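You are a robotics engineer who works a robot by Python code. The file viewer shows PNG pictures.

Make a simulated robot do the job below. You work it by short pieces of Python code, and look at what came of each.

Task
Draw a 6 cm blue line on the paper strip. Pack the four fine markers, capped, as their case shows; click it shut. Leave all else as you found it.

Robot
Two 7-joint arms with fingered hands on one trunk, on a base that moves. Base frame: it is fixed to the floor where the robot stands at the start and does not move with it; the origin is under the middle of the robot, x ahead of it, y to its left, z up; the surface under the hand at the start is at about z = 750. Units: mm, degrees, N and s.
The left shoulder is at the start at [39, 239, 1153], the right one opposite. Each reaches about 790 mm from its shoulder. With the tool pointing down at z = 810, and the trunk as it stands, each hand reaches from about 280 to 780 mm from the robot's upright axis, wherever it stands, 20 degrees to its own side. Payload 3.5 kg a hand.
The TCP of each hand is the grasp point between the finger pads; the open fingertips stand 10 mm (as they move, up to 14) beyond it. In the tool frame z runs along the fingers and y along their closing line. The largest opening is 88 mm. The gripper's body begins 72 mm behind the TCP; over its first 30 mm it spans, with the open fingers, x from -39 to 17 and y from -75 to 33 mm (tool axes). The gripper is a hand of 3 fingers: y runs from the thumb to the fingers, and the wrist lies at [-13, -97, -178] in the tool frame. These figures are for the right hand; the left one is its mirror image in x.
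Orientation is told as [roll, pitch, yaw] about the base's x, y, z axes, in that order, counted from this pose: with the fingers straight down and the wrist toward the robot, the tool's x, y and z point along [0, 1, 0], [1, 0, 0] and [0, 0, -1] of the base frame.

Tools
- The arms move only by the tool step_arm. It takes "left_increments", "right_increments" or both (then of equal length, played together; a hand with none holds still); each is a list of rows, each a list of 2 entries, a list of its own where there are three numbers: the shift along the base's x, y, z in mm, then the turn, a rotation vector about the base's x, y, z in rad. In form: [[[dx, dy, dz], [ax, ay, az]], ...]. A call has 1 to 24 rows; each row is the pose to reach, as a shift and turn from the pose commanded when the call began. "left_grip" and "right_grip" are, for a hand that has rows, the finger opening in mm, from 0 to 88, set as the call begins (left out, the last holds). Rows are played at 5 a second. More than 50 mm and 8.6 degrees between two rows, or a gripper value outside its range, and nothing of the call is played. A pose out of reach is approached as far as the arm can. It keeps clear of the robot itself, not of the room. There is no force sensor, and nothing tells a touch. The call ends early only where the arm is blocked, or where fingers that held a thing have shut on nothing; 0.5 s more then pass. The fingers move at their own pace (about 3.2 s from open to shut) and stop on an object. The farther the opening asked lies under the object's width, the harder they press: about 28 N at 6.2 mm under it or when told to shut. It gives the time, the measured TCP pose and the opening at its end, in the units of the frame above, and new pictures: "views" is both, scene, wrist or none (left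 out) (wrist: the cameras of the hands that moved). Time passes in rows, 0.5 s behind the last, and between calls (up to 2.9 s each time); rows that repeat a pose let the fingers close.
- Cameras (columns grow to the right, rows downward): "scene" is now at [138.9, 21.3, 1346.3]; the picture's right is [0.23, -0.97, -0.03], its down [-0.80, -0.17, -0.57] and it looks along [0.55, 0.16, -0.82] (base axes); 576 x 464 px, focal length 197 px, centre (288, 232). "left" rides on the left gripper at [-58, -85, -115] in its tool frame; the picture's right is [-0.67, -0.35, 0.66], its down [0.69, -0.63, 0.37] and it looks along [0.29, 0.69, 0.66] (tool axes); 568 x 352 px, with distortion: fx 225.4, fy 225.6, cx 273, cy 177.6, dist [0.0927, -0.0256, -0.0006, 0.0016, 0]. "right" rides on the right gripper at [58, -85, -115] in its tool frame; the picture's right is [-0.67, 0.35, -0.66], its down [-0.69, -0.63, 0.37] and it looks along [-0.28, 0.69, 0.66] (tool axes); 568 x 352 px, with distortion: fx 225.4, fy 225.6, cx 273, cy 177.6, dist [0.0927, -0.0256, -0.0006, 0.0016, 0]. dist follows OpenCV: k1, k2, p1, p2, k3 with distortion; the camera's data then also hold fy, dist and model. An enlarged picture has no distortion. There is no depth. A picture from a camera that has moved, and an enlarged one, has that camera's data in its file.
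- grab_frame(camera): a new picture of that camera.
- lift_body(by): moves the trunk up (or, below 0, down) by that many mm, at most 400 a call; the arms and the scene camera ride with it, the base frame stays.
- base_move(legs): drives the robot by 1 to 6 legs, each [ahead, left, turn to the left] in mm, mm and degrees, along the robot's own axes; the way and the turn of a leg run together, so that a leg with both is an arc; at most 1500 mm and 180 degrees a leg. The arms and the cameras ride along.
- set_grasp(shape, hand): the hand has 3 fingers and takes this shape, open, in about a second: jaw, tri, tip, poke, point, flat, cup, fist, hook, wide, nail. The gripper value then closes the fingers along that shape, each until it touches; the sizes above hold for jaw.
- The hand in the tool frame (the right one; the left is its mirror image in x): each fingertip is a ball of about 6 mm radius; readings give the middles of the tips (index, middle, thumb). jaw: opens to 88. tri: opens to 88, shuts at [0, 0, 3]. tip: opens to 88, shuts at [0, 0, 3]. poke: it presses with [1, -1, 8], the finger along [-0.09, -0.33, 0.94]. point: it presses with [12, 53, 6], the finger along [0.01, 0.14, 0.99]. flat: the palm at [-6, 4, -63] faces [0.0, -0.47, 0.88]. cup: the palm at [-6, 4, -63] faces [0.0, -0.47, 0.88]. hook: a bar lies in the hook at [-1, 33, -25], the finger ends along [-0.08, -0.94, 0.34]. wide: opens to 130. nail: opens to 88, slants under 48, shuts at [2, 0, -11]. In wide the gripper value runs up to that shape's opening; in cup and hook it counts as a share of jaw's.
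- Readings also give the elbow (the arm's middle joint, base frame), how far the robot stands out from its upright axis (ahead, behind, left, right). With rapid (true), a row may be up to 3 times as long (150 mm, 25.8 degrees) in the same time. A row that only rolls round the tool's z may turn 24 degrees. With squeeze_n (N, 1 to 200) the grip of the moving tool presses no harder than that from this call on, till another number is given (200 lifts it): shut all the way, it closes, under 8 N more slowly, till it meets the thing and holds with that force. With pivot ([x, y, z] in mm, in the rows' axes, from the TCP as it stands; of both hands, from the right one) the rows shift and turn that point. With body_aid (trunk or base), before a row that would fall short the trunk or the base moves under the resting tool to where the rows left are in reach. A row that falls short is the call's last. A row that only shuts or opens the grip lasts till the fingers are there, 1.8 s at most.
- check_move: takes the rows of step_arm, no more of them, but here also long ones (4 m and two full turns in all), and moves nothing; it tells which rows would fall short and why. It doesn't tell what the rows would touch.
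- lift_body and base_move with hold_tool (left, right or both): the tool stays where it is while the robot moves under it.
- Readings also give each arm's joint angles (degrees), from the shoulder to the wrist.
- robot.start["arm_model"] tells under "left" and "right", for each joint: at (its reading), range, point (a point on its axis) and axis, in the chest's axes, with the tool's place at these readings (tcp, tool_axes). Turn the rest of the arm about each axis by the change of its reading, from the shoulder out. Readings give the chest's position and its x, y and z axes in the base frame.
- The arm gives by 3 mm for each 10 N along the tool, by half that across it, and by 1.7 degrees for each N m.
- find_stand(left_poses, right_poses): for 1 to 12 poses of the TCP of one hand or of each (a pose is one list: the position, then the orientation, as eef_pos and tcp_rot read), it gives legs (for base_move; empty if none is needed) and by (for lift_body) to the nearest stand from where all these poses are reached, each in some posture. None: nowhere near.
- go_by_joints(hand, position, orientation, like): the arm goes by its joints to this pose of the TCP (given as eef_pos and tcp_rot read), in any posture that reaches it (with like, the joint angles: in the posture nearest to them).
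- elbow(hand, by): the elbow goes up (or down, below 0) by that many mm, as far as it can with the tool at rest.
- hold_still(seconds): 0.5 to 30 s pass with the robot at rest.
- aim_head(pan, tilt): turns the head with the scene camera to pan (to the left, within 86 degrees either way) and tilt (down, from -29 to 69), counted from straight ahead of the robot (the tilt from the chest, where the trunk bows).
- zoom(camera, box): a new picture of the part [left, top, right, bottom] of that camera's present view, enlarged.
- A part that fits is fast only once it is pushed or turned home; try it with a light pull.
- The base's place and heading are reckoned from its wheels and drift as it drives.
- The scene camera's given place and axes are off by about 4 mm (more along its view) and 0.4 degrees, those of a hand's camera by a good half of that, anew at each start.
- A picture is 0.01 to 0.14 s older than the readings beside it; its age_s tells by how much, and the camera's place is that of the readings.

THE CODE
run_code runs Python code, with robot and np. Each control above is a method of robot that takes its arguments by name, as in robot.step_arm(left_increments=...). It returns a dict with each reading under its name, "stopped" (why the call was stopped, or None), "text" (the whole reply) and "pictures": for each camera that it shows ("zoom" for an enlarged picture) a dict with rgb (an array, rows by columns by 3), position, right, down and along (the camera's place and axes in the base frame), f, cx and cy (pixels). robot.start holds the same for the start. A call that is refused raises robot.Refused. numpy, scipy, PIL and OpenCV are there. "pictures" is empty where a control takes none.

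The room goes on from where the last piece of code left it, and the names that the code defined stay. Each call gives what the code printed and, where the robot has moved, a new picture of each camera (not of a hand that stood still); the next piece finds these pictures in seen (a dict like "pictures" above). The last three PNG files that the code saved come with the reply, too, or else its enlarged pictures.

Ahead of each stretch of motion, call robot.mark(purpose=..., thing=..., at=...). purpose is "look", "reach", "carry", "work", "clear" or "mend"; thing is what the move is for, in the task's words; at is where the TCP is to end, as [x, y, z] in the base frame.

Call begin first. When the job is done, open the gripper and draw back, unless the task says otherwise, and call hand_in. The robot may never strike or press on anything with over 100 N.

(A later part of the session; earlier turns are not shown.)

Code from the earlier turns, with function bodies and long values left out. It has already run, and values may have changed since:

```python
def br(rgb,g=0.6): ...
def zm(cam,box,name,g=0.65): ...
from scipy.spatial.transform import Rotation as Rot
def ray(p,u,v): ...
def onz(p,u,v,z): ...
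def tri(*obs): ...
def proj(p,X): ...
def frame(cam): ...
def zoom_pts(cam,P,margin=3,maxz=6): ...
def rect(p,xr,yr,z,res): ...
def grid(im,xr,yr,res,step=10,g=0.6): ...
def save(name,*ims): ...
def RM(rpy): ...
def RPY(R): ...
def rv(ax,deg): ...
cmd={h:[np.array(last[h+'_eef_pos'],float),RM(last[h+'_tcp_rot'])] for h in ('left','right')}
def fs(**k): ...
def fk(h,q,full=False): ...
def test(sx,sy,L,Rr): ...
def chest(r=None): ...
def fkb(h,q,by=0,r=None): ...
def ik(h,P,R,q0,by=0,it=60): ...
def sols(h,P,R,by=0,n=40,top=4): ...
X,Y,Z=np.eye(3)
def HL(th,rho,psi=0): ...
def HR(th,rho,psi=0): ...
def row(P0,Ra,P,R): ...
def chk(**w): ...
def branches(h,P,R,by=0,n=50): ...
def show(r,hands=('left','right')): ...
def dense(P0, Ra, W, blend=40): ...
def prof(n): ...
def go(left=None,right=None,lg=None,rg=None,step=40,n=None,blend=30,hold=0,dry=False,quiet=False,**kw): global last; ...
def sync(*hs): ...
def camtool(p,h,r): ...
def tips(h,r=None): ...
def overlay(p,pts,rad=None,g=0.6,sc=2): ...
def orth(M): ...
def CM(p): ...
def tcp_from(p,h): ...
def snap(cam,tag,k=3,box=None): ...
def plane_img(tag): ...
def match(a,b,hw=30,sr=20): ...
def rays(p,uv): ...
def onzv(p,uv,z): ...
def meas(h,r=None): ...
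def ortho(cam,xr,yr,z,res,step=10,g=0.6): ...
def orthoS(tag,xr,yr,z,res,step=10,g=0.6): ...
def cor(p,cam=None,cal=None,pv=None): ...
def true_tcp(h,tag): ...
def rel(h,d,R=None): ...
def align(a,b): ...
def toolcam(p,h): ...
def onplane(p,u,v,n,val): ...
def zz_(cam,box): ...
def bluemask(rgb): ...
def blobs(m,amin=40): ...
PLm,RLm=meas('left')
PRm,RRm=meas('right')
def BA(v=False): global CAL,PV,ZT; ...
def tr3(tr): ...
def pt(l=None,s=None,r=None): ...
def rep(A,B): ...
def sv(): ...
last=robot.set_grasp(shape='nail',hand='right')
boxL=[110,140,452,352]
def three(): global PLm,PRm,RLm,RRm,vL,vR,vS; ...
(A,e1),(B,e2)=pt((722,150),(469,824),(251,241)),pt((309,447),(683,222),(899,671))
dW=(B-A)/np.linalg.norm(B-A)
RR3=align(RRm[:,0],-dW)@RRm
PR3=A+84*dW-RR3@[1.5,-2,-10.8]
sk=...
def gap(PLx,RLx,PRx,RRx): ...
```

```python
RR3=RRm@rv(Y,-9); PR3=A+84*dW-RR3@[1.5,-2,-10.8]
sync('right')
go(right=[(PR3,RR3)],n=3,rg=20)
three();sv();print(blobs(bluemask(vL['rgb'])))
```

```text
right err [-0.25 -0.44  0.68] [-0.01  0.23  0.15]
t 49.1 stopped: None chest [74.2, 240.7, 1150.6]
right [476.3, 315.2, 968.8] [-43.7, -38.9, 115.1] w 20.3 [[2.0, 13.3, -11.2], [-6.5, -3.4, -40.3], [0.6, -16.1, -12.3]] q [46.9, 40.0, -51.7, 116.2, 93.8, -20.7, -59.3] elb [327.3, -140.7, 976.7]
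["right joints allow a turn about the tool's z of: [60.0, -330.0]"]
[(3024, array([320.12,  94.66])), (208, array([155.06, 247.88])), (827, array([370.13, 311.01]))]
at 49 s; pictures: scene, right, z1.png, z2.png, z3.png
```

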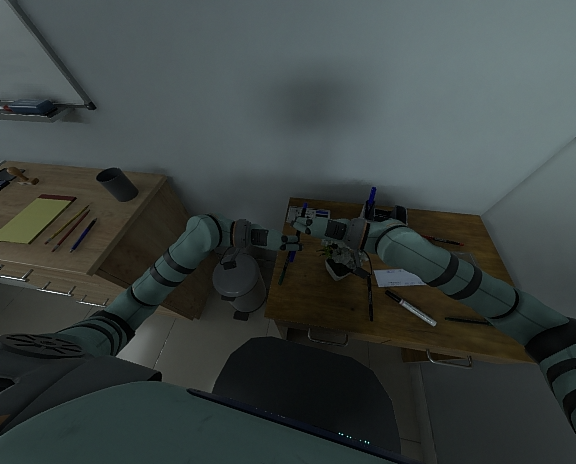

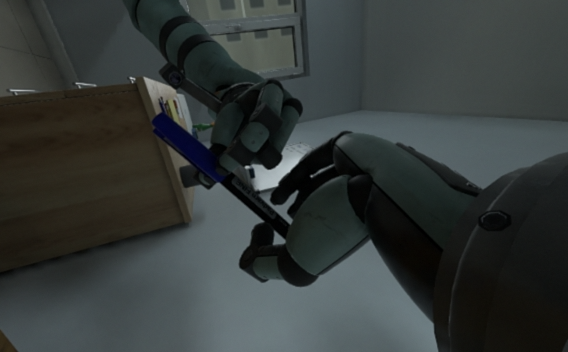

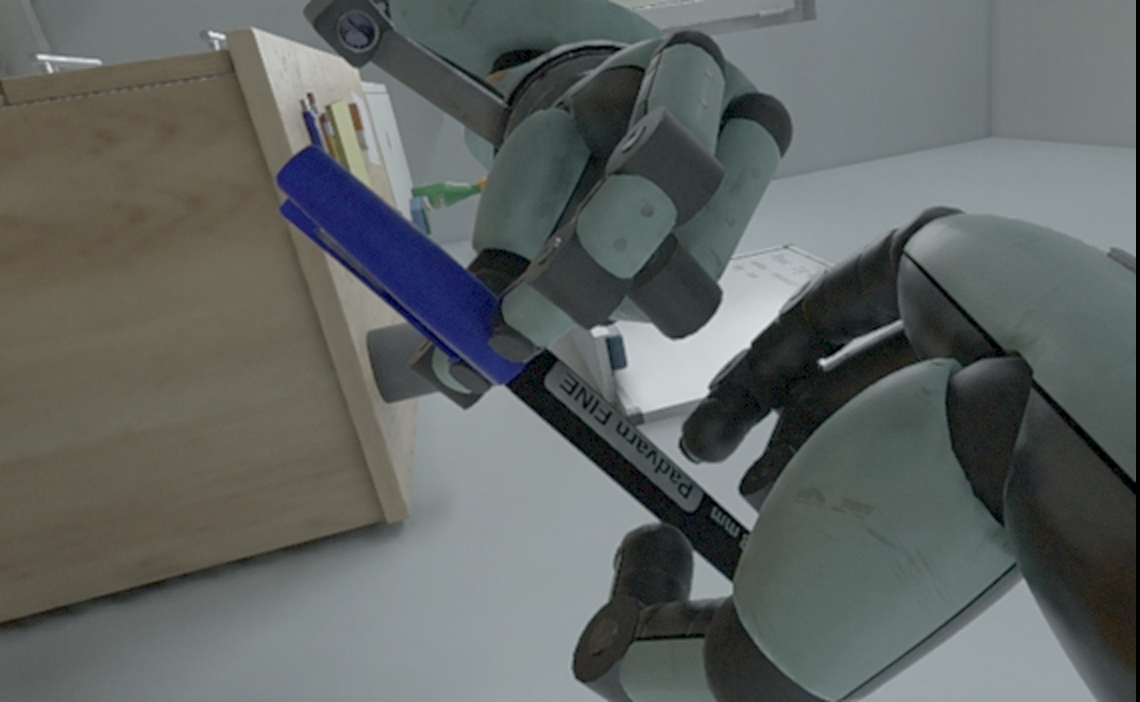

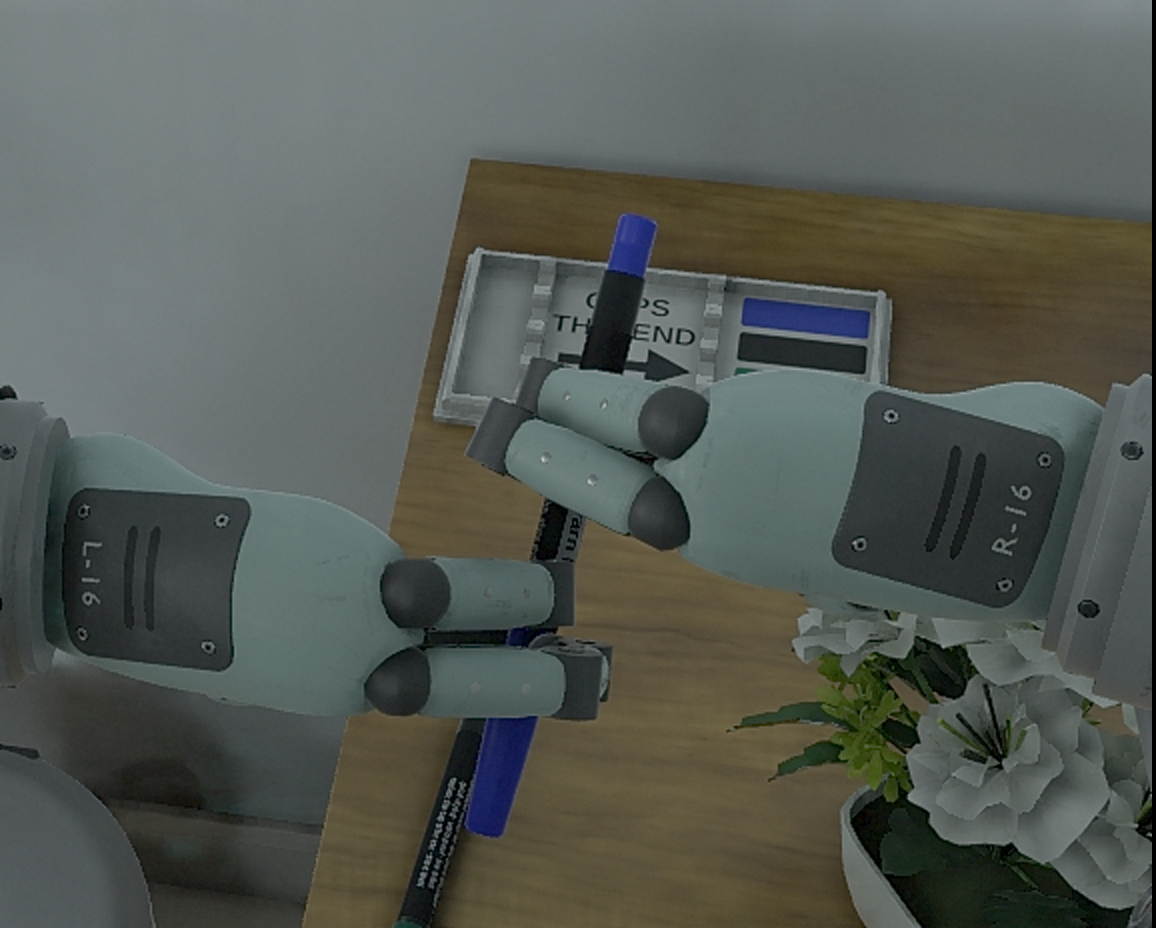

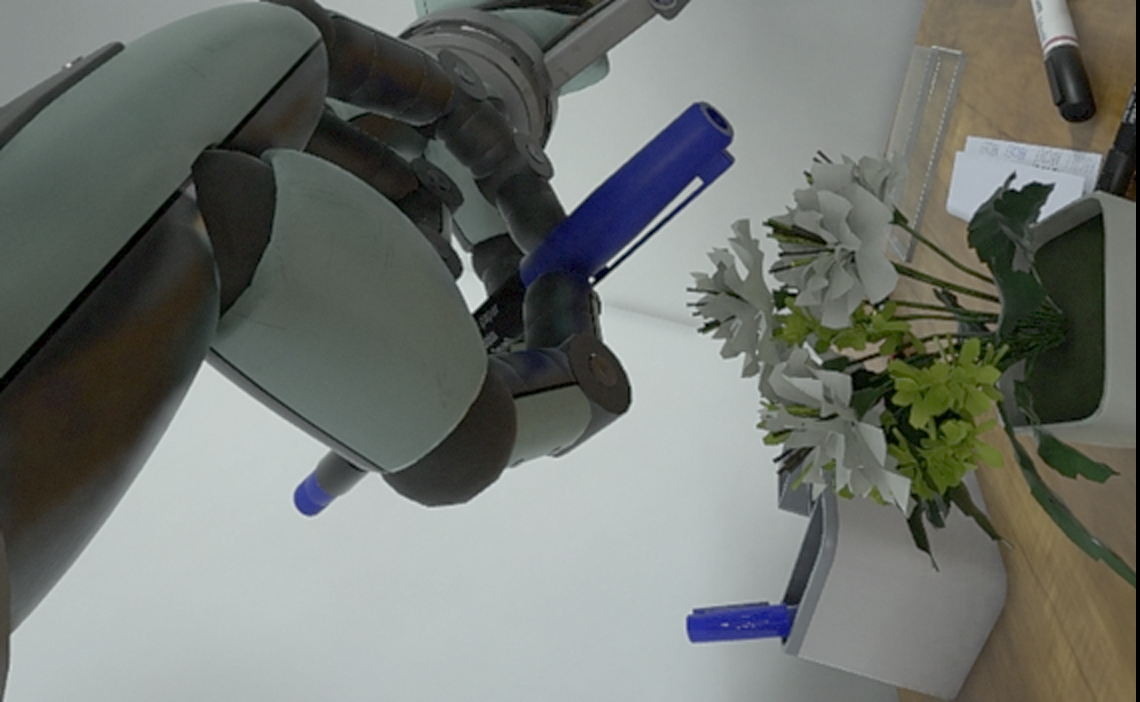

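```python
b_old=[b for b in blobs(bluemask(vL['rgb'])) if b[1][0]<200][0][1]
(A,e1),(B,e2)=pt((715,120),(484,834),(296,164)),pt((309,499),(639,217));print(A,e1,B,e2);rep(A,B)
b_new=[b for b in blobs(bluemask(zz_('left',boxL)['rgb'])) if b[1][0]<200][0][1];print(b_old,b_new)
if np.linalg.norm(b_old-b_new)<2:
    dW=(B-A)/np.linalg.norm(B-A)
    d=RRm.T@(A+84*dW-PRm)-[1.5,-2,-11.0];print(d)
    go(right=rel('right',RRm@d),n=1,hold=4,rg=0,squeeze_n=8)
three();sv();print(blobs(bluemask(vL['rgb'])))
```

```text
[401.08 315.35 924.84] [0.2, 0.4, 0.3] [ 518.96  306.23 1000.47] [0.3, 0.3]
len 140.3590931351583 in left [-44.36  -6.92 -14.81] [93.79  8.65  4.5 ]
in right [85.77 -2.68 -6.  ] [-54.55  -0.43  -3.61] at x=0 [ 0.   -1.3  -4.54]
[155.06 247.88] [155.09 247.85]
[0.29 0.67 6.43]
right err [ 0.41  0.84 -0.28] [-0.01  0.21  0.07]
t 50.6 stopped: None chest [74.2, 240.8, 1150.6]
right [478.7, 320.0, 964.6] [-43.6, -38.9, 115.0] w 4.8 [[3.0, 5.9, -10.4], [-7.4, -3.7, -44.3], [2.0, -12.1, -12.3]] q [47.2, 38.8, -52.0, 114.9, 93.9, -20.7, -60.1] elb [325.6, -135.8, 974.2]
["right joints allow a turn about the tool's z of: [60.0, -330.0]"]
[(2867, array([319.88,  83.31])), (257, array([166.61, 273.79])), (828, array([370.26, 310.97]))]
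at 51 s; pictures: scene, right, z1.png, z2.png, z3.png
```

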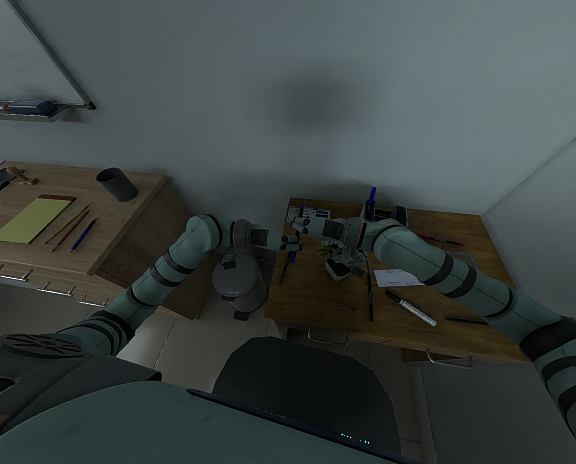

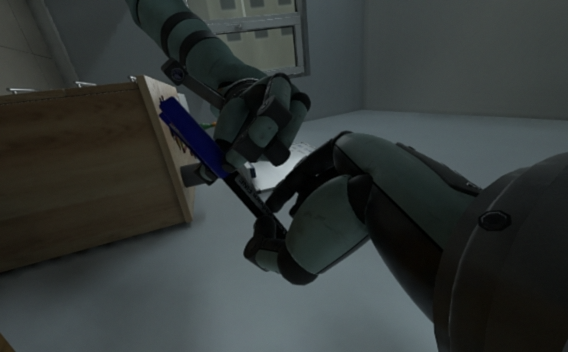

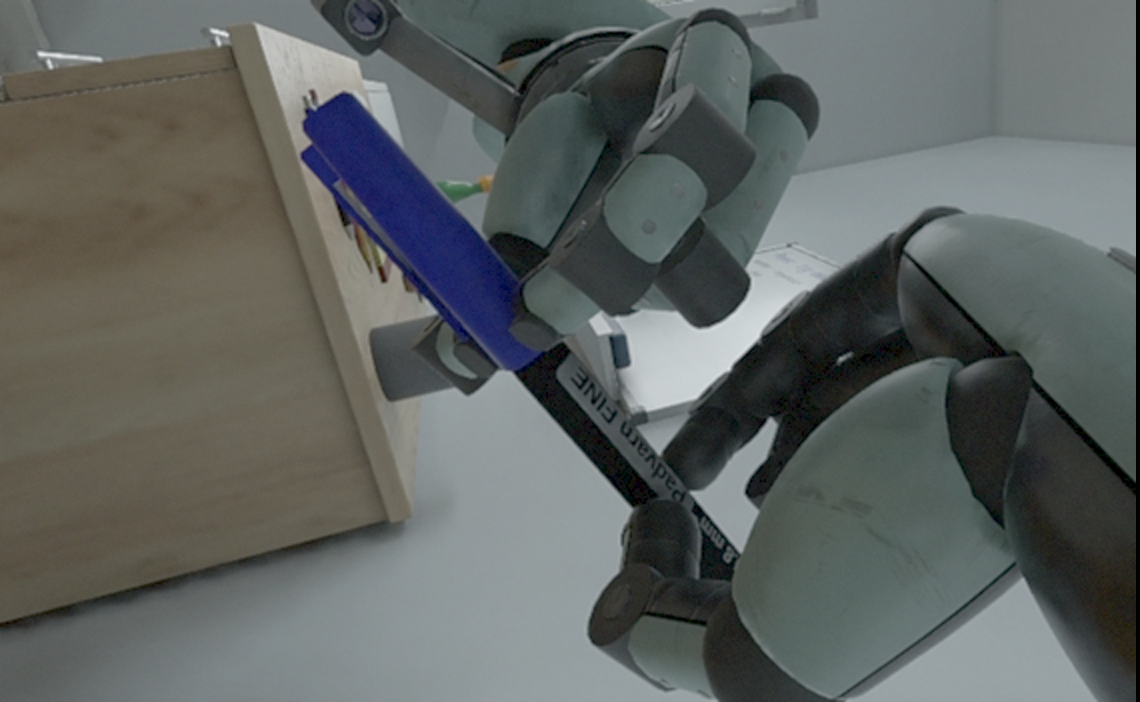

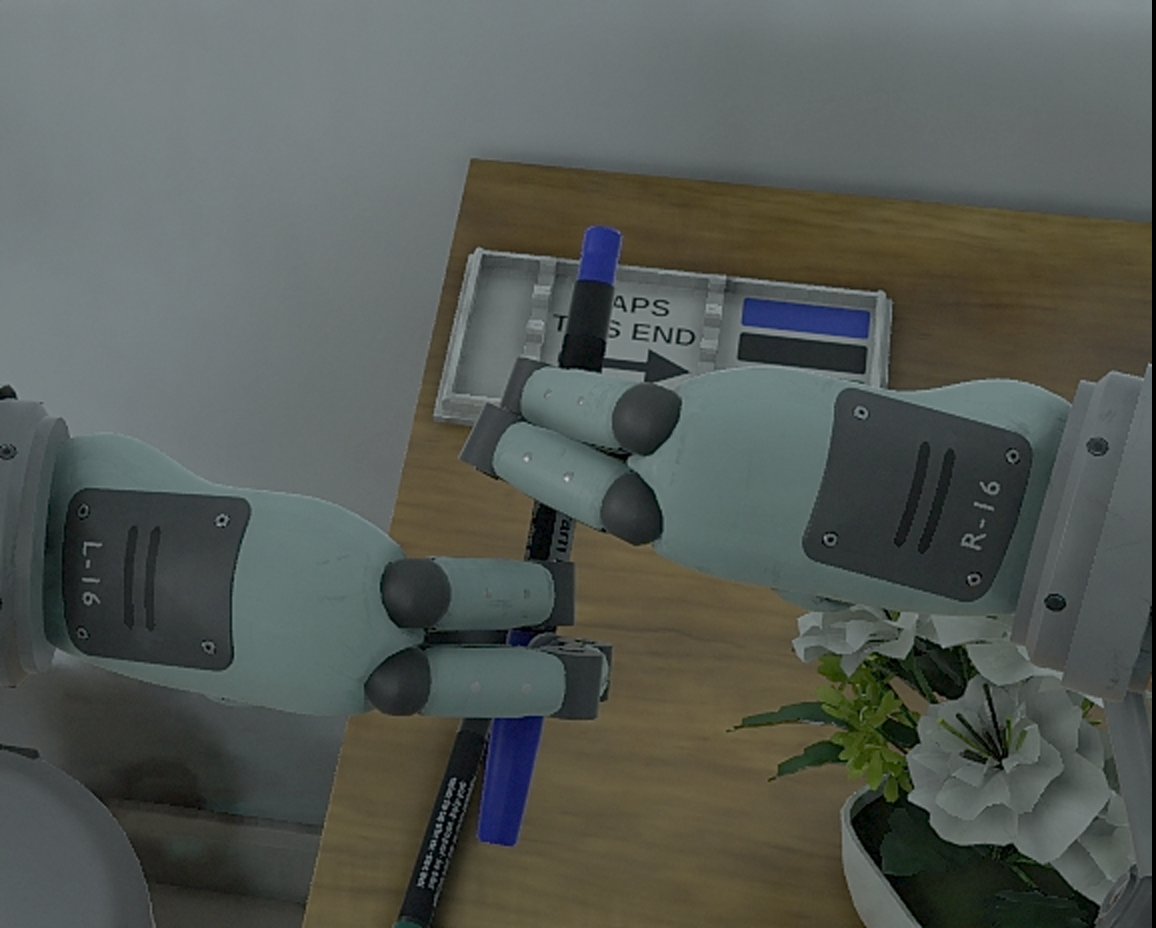

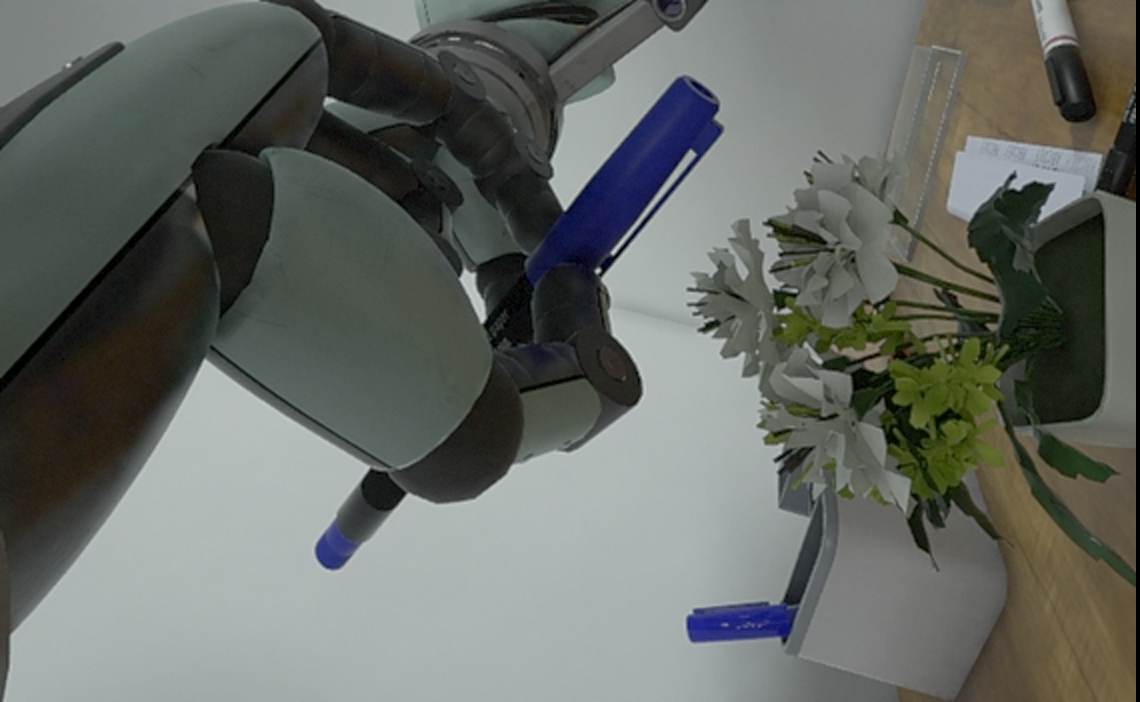

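```python
(A,e1),(B,e2)=pt((702,92),(497,843),(325,108)),pt((332,552),(603,229));print(A,e1,B,e2);rep(A,B);show(last)
n=zz_('right',[215,185,310,244]);save('z1.png',overlay(cor(n,'right'),tips('right'),6,g=0.4))
n=zz_('right',[175,140,270,199]);save('z2.png',overlay(n,[[0,0,0]],g=0.45))
```

```text
[397.82 311.77 928.04] [0.4, 0.2, 0.4] [523.24 314.72 989.81] [0.1, 0.1]
len 139.84208534633729 in left [-45.72  -1.33 -15.9 ] [92.16 -5.31  7.06]
in right [ 86.07  -2.94 -19.98] [-52.01  -3.26   2.13] at x=0 [ 0.   -3.14 -6.2 ]
t 50.6 stopped: None chest [74.2, 240.8, 1150.6]
left [442.9, 304.5, 945.6] [44.2, -36.6, -112.5] w 4.5 [[-4.8, 6.3, -9.9], [7.9, -2.3, -49.9], [-4.1, -12.3, -11.2]] q [13.3, 36.6, -15.7, 125.9, 113.3, -57.0, -70.1] elb [172.8, 649.8, 905.4]
right [478.7, 320.0, 964.6] [-43.6, -38.9, 115.0] w 4.8 [[3.0, 5.9, -10.4], [-7.4, -3.7, -44.3], [2.0, -12.1, -12.3]] q [47.2, 38.8, -52.0, 114.9, 93.9, -20.7, -60.1] elb [325.6, -135.8, 974.2]
["right joints allow a turn about the tool's z of: [60.0, -330.0]"]
at 51 s; pictures: z1.png, z2.png
```

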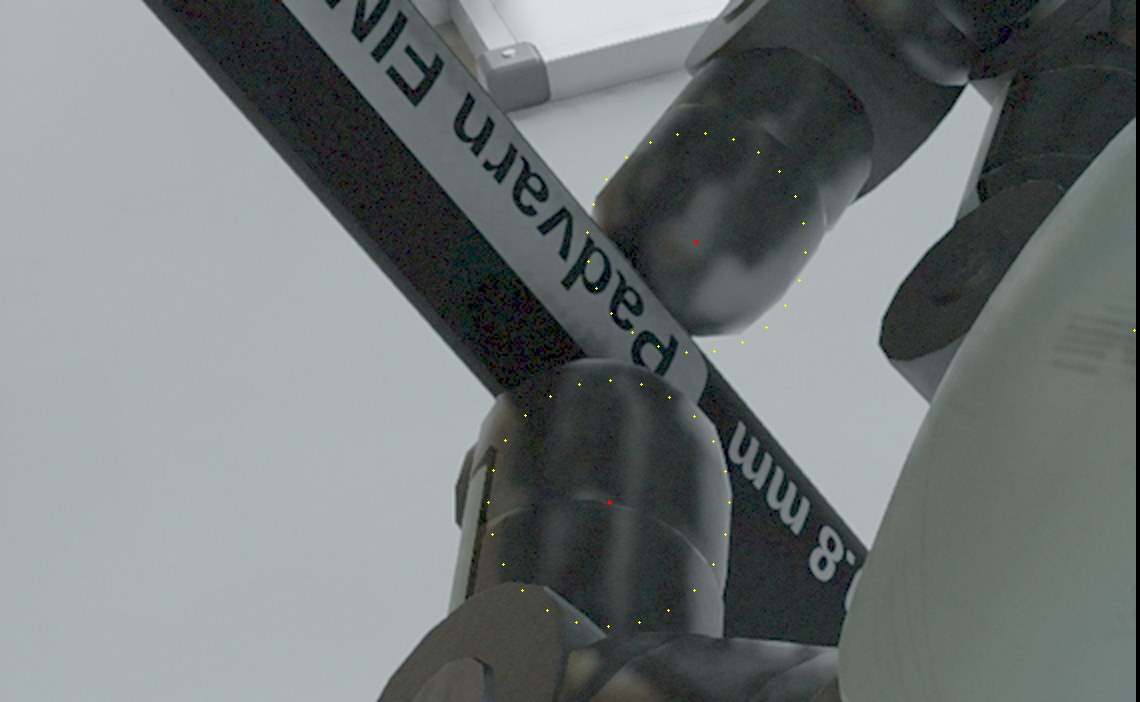

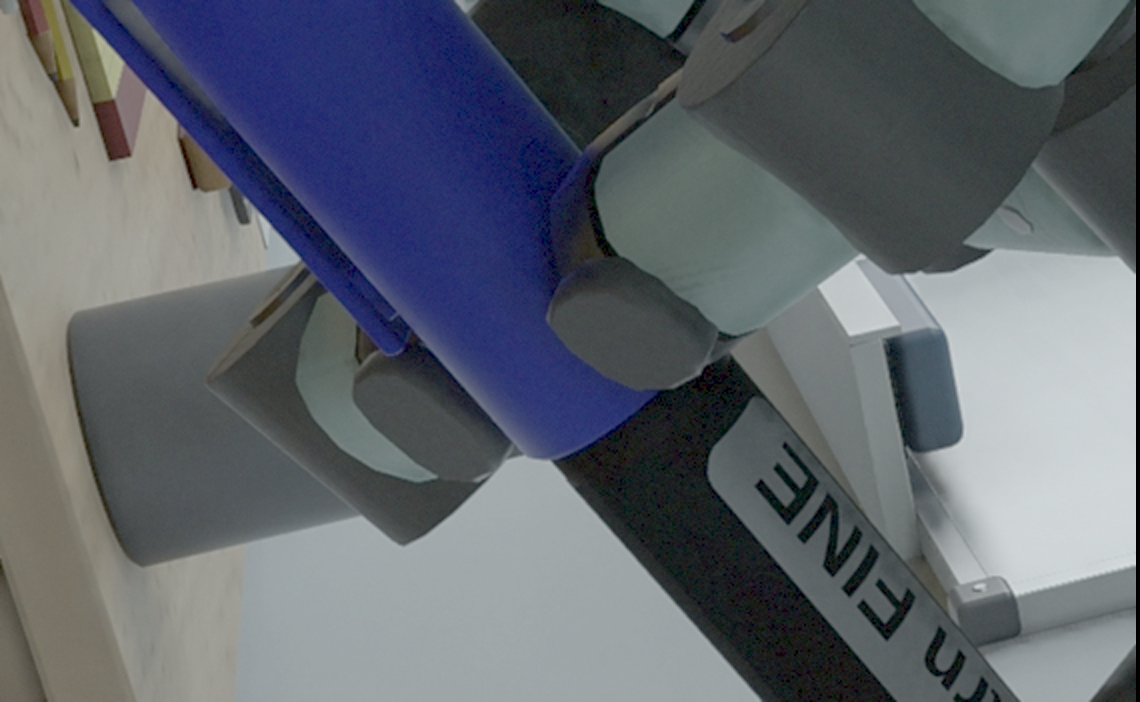

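```python
go(right=rel('right',RRm@[0,0,2.0]),n=1,hold=1,rg=19)
three();sv();print(blobs(bluemask(vL['rgb'])))
```

```text
right err [-0.32  0.26 -1.15] [0.02 0.27 0.1 ]
t 51.5 stopped: None chest [74.3, 240.8, 1150.6]
right [479.7, 322.0, 962.9] [-43.6, -38.9, 115.0] w 16.7 [[1.6, 12.5, -10.1], [-7.1, -2.8, -43.0], [2.2, -18.3, -11.6]] q [47.3, 38.3, -52.1, 114.3, 94.4, -20.7, -60.6] elb [329.5, -138.5, 971.6]
["right joints allow a turn about the tool's z of: [60.0, -330.0]"]
[(2963, array([317.52,  83.62])), (63, array([267.56, 135.37])), (259, array([170.67, 277.29])), (828, array([369.99, 310.94]))]
at 51 s; pictures: scene, right, z1.png, z2.png, z3.png
```

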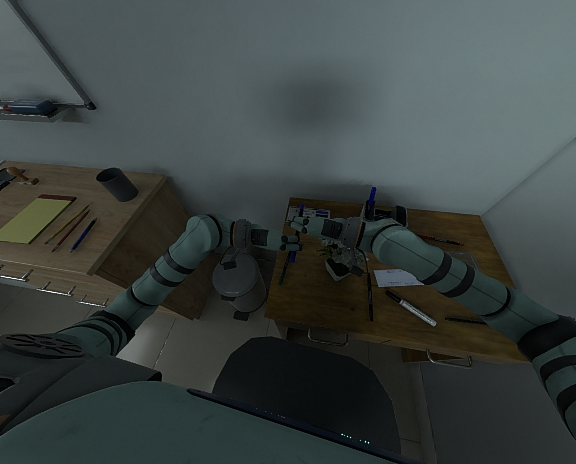

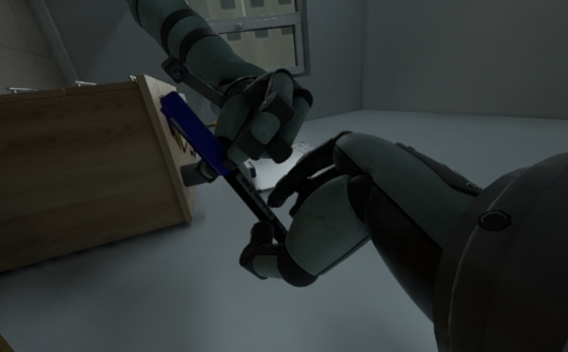

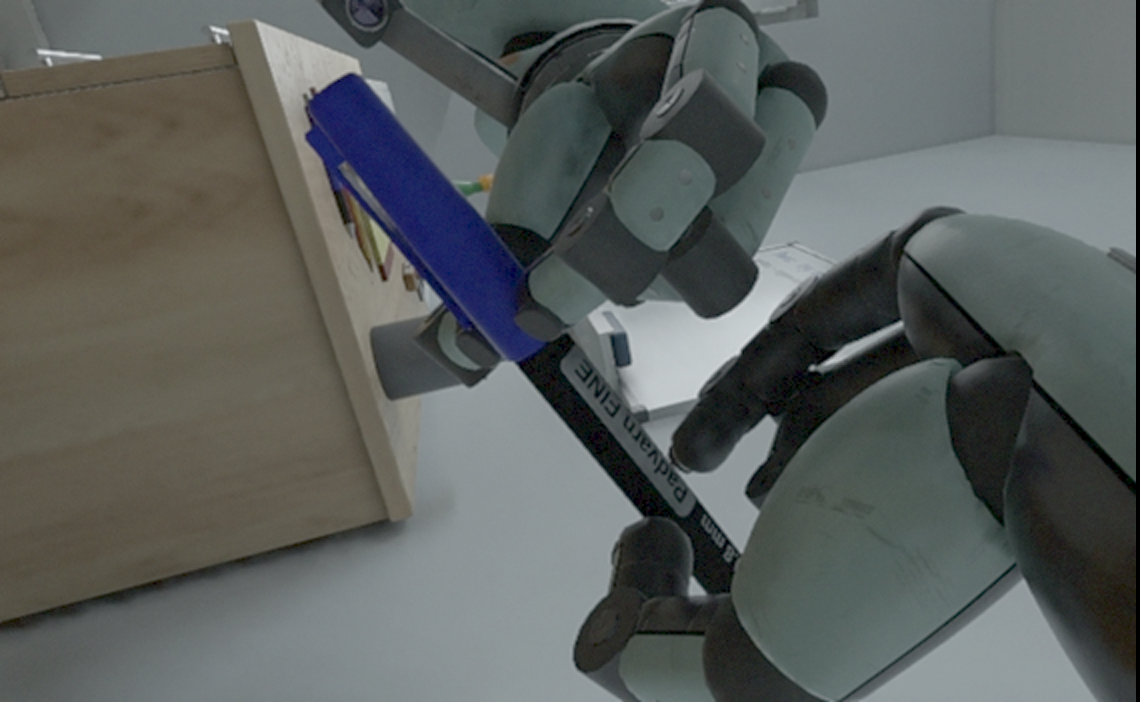

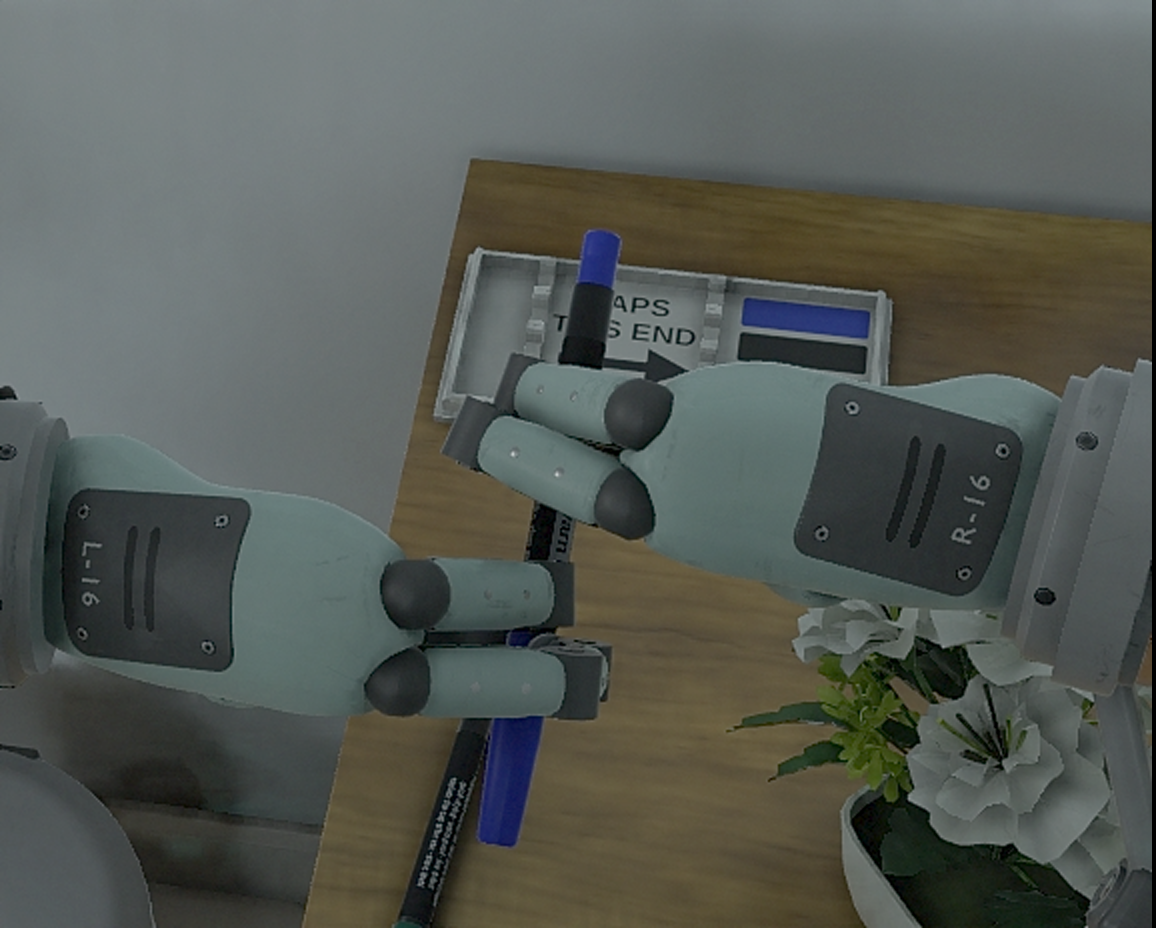

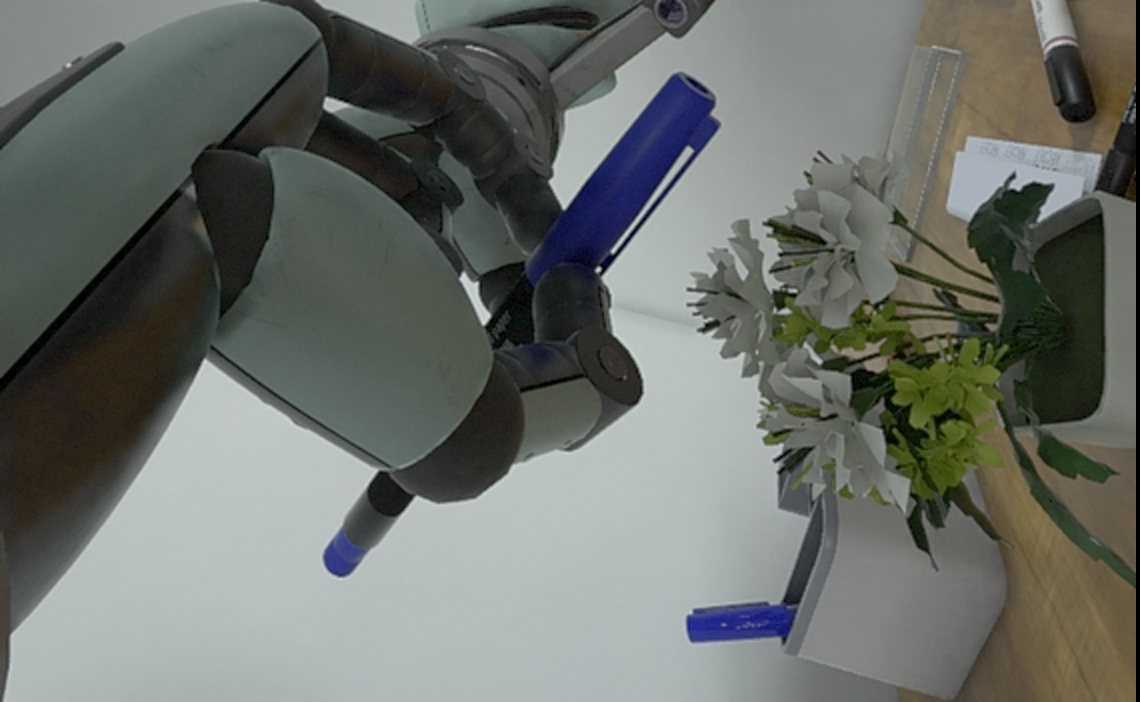

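```python
def tailblob(): return [b for b in blobs(bluemask(zz_('left',boxL)['rgb'])) if b[1][0]<215][0][1]
b_old=[b for b in blobs(bluemask(vL['rgb'])) if b[1][0]<215][0][1]
(A,e1),(B,e2)=pt((698,88),(497,844),(333,88)),pt((340,559),(603,233));print(A,e1,B,e2);rep(A,B)
dW=(B-A)/np.linalg.norm(B-A)
d=RRm.T@(A+84.5*dW-PRm)-[2,-3,-11.3];print(d)
go(right=rel('right',RRm@d),n=1)
b_new=tailblob();print(b_old,b_new)
if np.linalg.norm(b_old-b_new)<4:
    go(right=rel('right',[0,0,0]),n=1,rg=0,squeeze_n=8)
three();sv();print(blobs(bluemask(vL['rgb'])))
```

```text
[396.64 311.56 928.57] [0.8, 0.6, 1.3] [524.17 314.86 987.56] [0.1, 0.1]
len 140.5434691658824 in left [-46.25  -0.55 -16.54] [91.85 -7.06  8.78]
in right [ 85.74  -1.69 -22.63] [-52.6   -4.14   2.07] at x=0 [ 0.   -3.21 -7.32]
[ 0.57 -0.16  3.52]
right err [-0.87 -0.44  0.25] [-0.03  0.17  0.1 ]
t 52.1 stopped: None chest [74.3, 240.8, 1150.6]
right [480.3, 323.7, 960.9] [-43.6, -38.9, 115.0] w 19.1 [[1.6, 16.4, -9.7], [-7.4, -3.9, -40.2], [2.4, -15.4, -11.7]] q [47.2, 38.0, -52.2, 113.9, 94.5, -20.7, -61.2] elb [328.7, -133.9, 973.3]
["right joints allow a turn about the tool's z of: [60.0, -330.0]"]
[170.67 277.29] [171.16 276.89]
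right err [-0.88 -0.33  0.35] [-0.02  0.18  0.11]
t 53.6 stopped: None chest [74.3, 240.8, 1150.6]
right [480.3, 323.8, 961.0] [-43.6, -38.9, 115.0] w 5.0 [[2.9, 7.5, -9.9], [-6.8, -3.2, -44.9], [2.4, -11.4, -12.3]] q [47.2, 38.0, -52.2, 113.9, 94.5, -20.7, -61.1] elb [328.7, -133.9, 973.3]
["right joints allow a turn about the tool's z of: [60.0, -330.0]"]
[(2906, array([319.73,  83.58])), (268, array([165.18, 275.82])), (835, array([370.38, 310.99]))]
at 54 s; pictures: scene, right, z1.png, z2.png, z3.png
```

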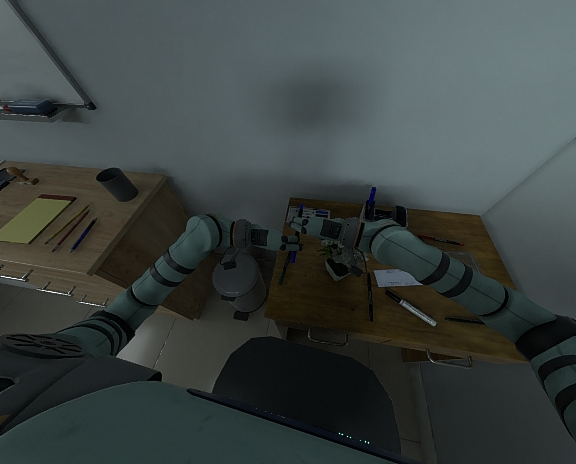

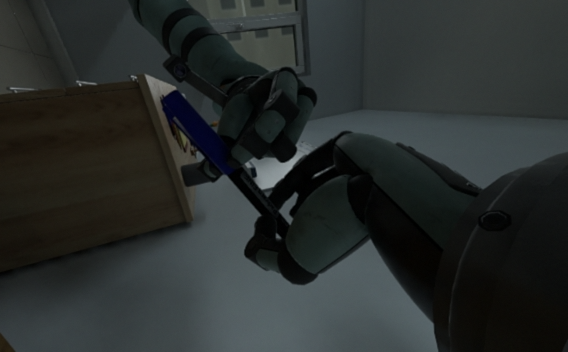

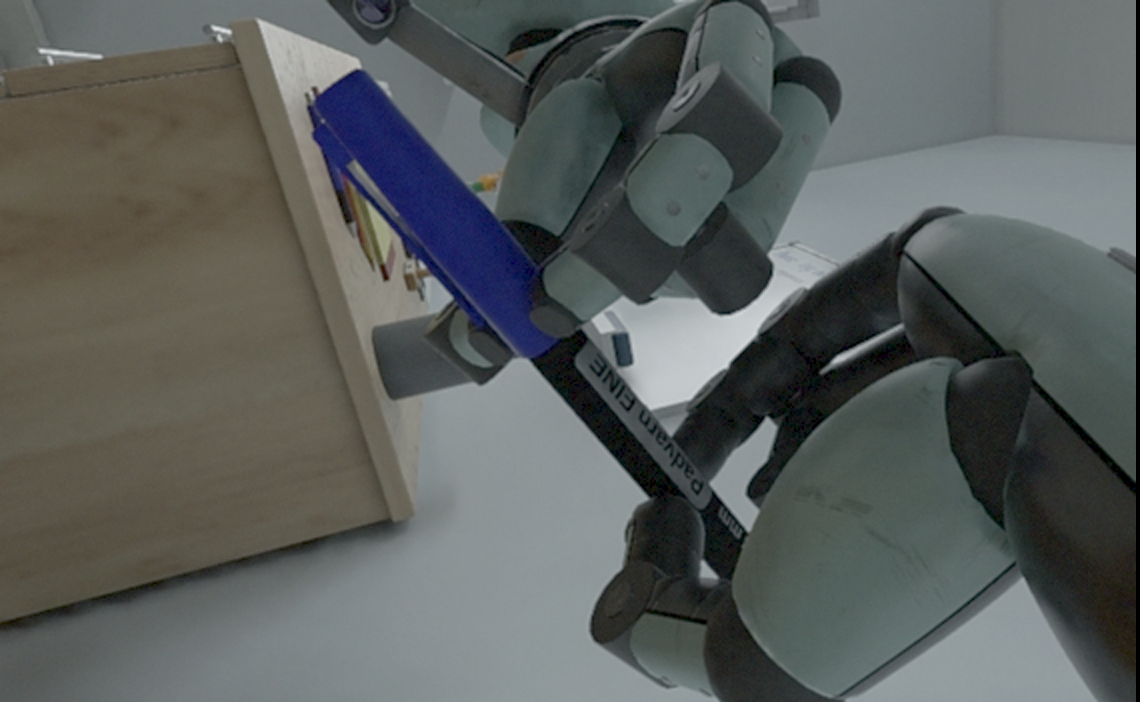

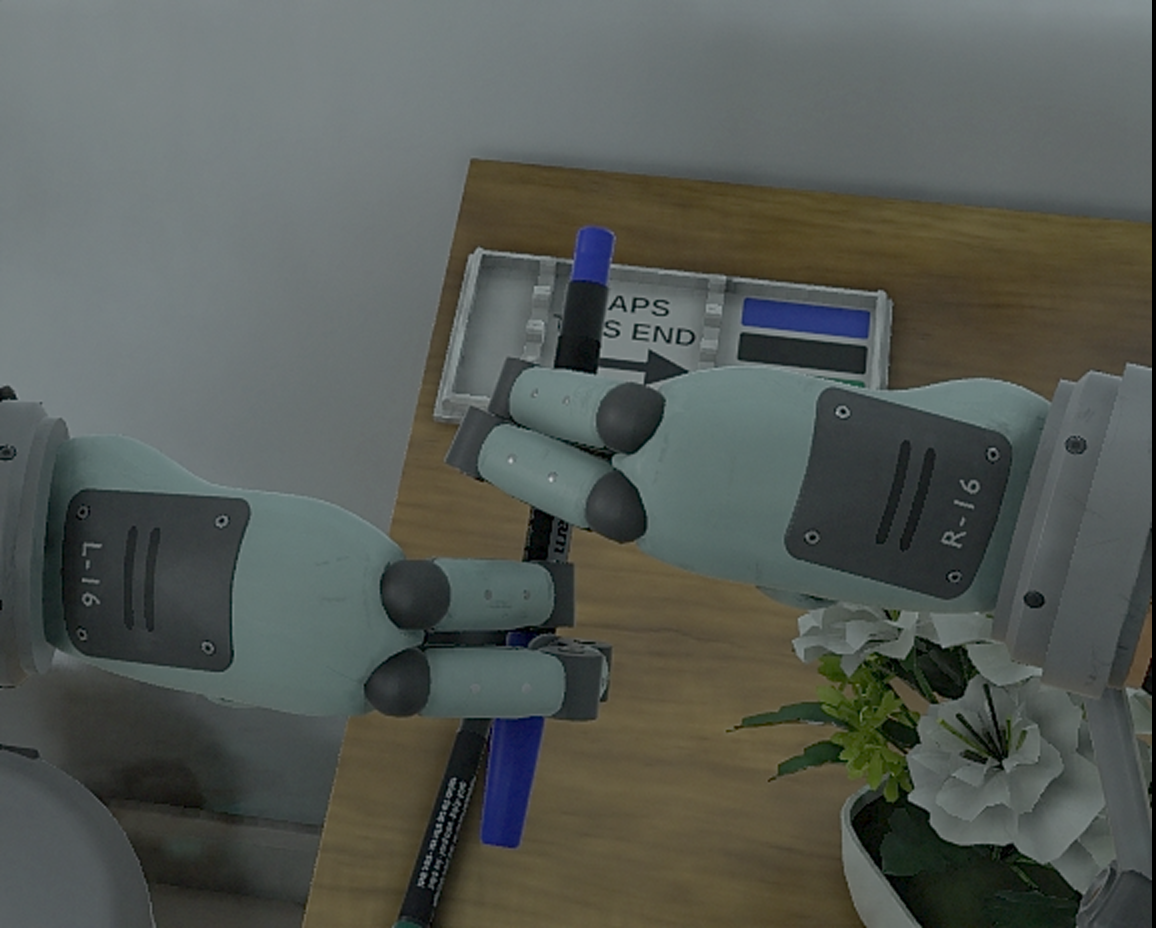

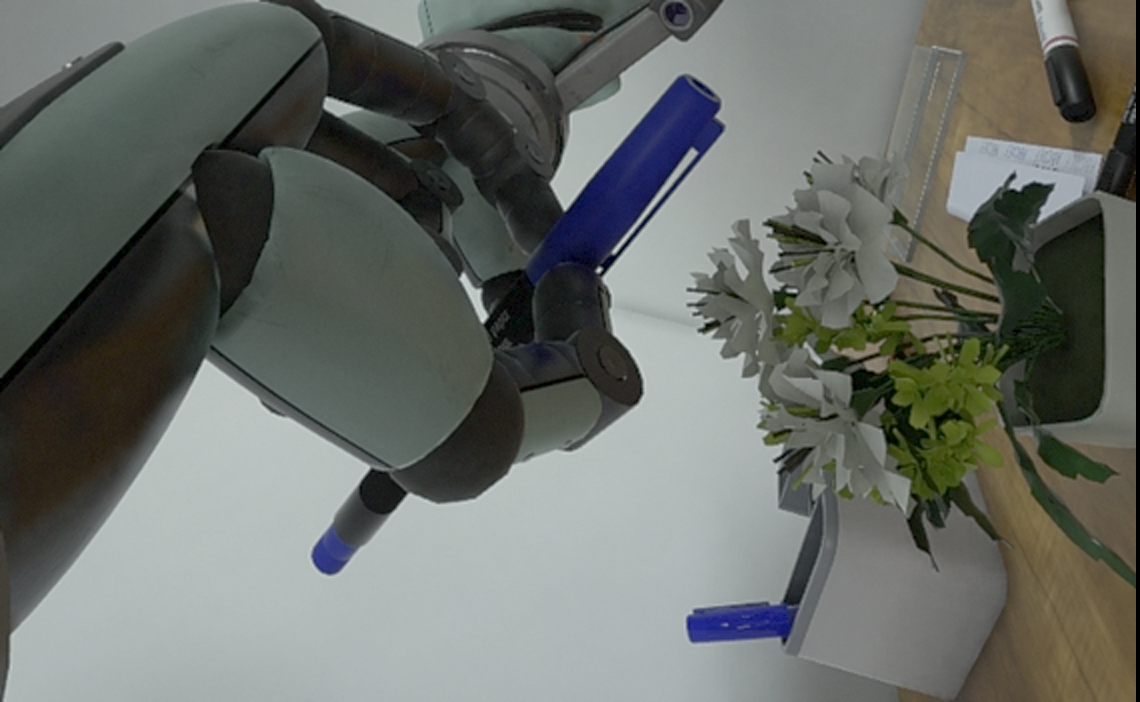

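```python
(A,e1),(B,e2)=pt((703,92),(500,845),(338,85)),pt((328,557),(597,229));print(A,e1,B,e2);rep(A,B)
dW=(B-A)/np.linalg.norm(B-A)
boxN=[180,140,275,199]
REF=dict(vL=vL,vR=vR,vS=vS,A=A,B=B,L=(PLm,RLm),R=(PRm,RRm),cmdR=[cmd['right'][0].copy(),cmd['right'][1].copy()],cmdL=[cmd['left'][0].copy(),cmd['left'][1].copy()],near=zz_('right',boxN))
robot.mark(purpose='work',thing='blue fine marker (pull off its cap)',at=[float(v) for v in PRm+55*dW])
go(left=rel('left',[0,0,0]),right=rel('right',11*dW),n=4,rg=0,lg=0,squeeze_n=13)
three();sv();print('left moved',RLm.T@(PLm-REF['L'][0]),'right moved',RRm.T@(PRm-REF['R'][0]))
```

```text
[397.1  311.11 928.04] [1.1, 0.3, 1.2] [522.96 316.18 989.97] [0.0, 0.0]
len 140.35849104709976 in left [-46.23  -0.68 -15.71] [92.33 -6.29  6.  ]
in right [ 85.41  -2.92 -24.53] [-52.94  -1.93  -0.85] at x=0 [ 0.   -2.31 -9.91]
left err [ 2.97 -0.13  1.01] [ 0.05 -0.02 -0.01]
right err [-2.09  1.53 -1.8 ] [-0.1   0.21  0.21]
t 54.9 stopped: None chest [74.3, 240.8, 1150.6]
left [445.4, 306.3, 947.2] [44.2, -36.6, -112.4] w 4.1 [[-4.8, 6.3, -9.9], [7.9, -2.3, -49.9], [-2.6, -12.2, -11.8]] q [13.6, 36.7, -15.6, 125.6, 113.6, -57.1, -70.0] elb [174.3, 649.2, 904.4]
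right [488.4, 324.1, 964.3] [-43.8, -38.7, 115.0] w 4.9 [[3.5, 6.7, -11.1], [-6.6, -1.9, -48.7], [2.2, -11.1, -12.6]] q [48.0, 37.5, -51.6, 112.5, 97.3, -21.7, -62.9] elb [334.6, -131.5, 974.2]
["left joints allow a turn about the tool's z of: [180.0, -80.0]", "right joints allow a turn about the tool's z of: [60.0, -330.0]"]
left moved [ 3.03 -0.2   1.09] right moved [-8.51  0.43  3.83]
at 55 s; pictures: scene, right, z1.png, z2.png, z3.png
```

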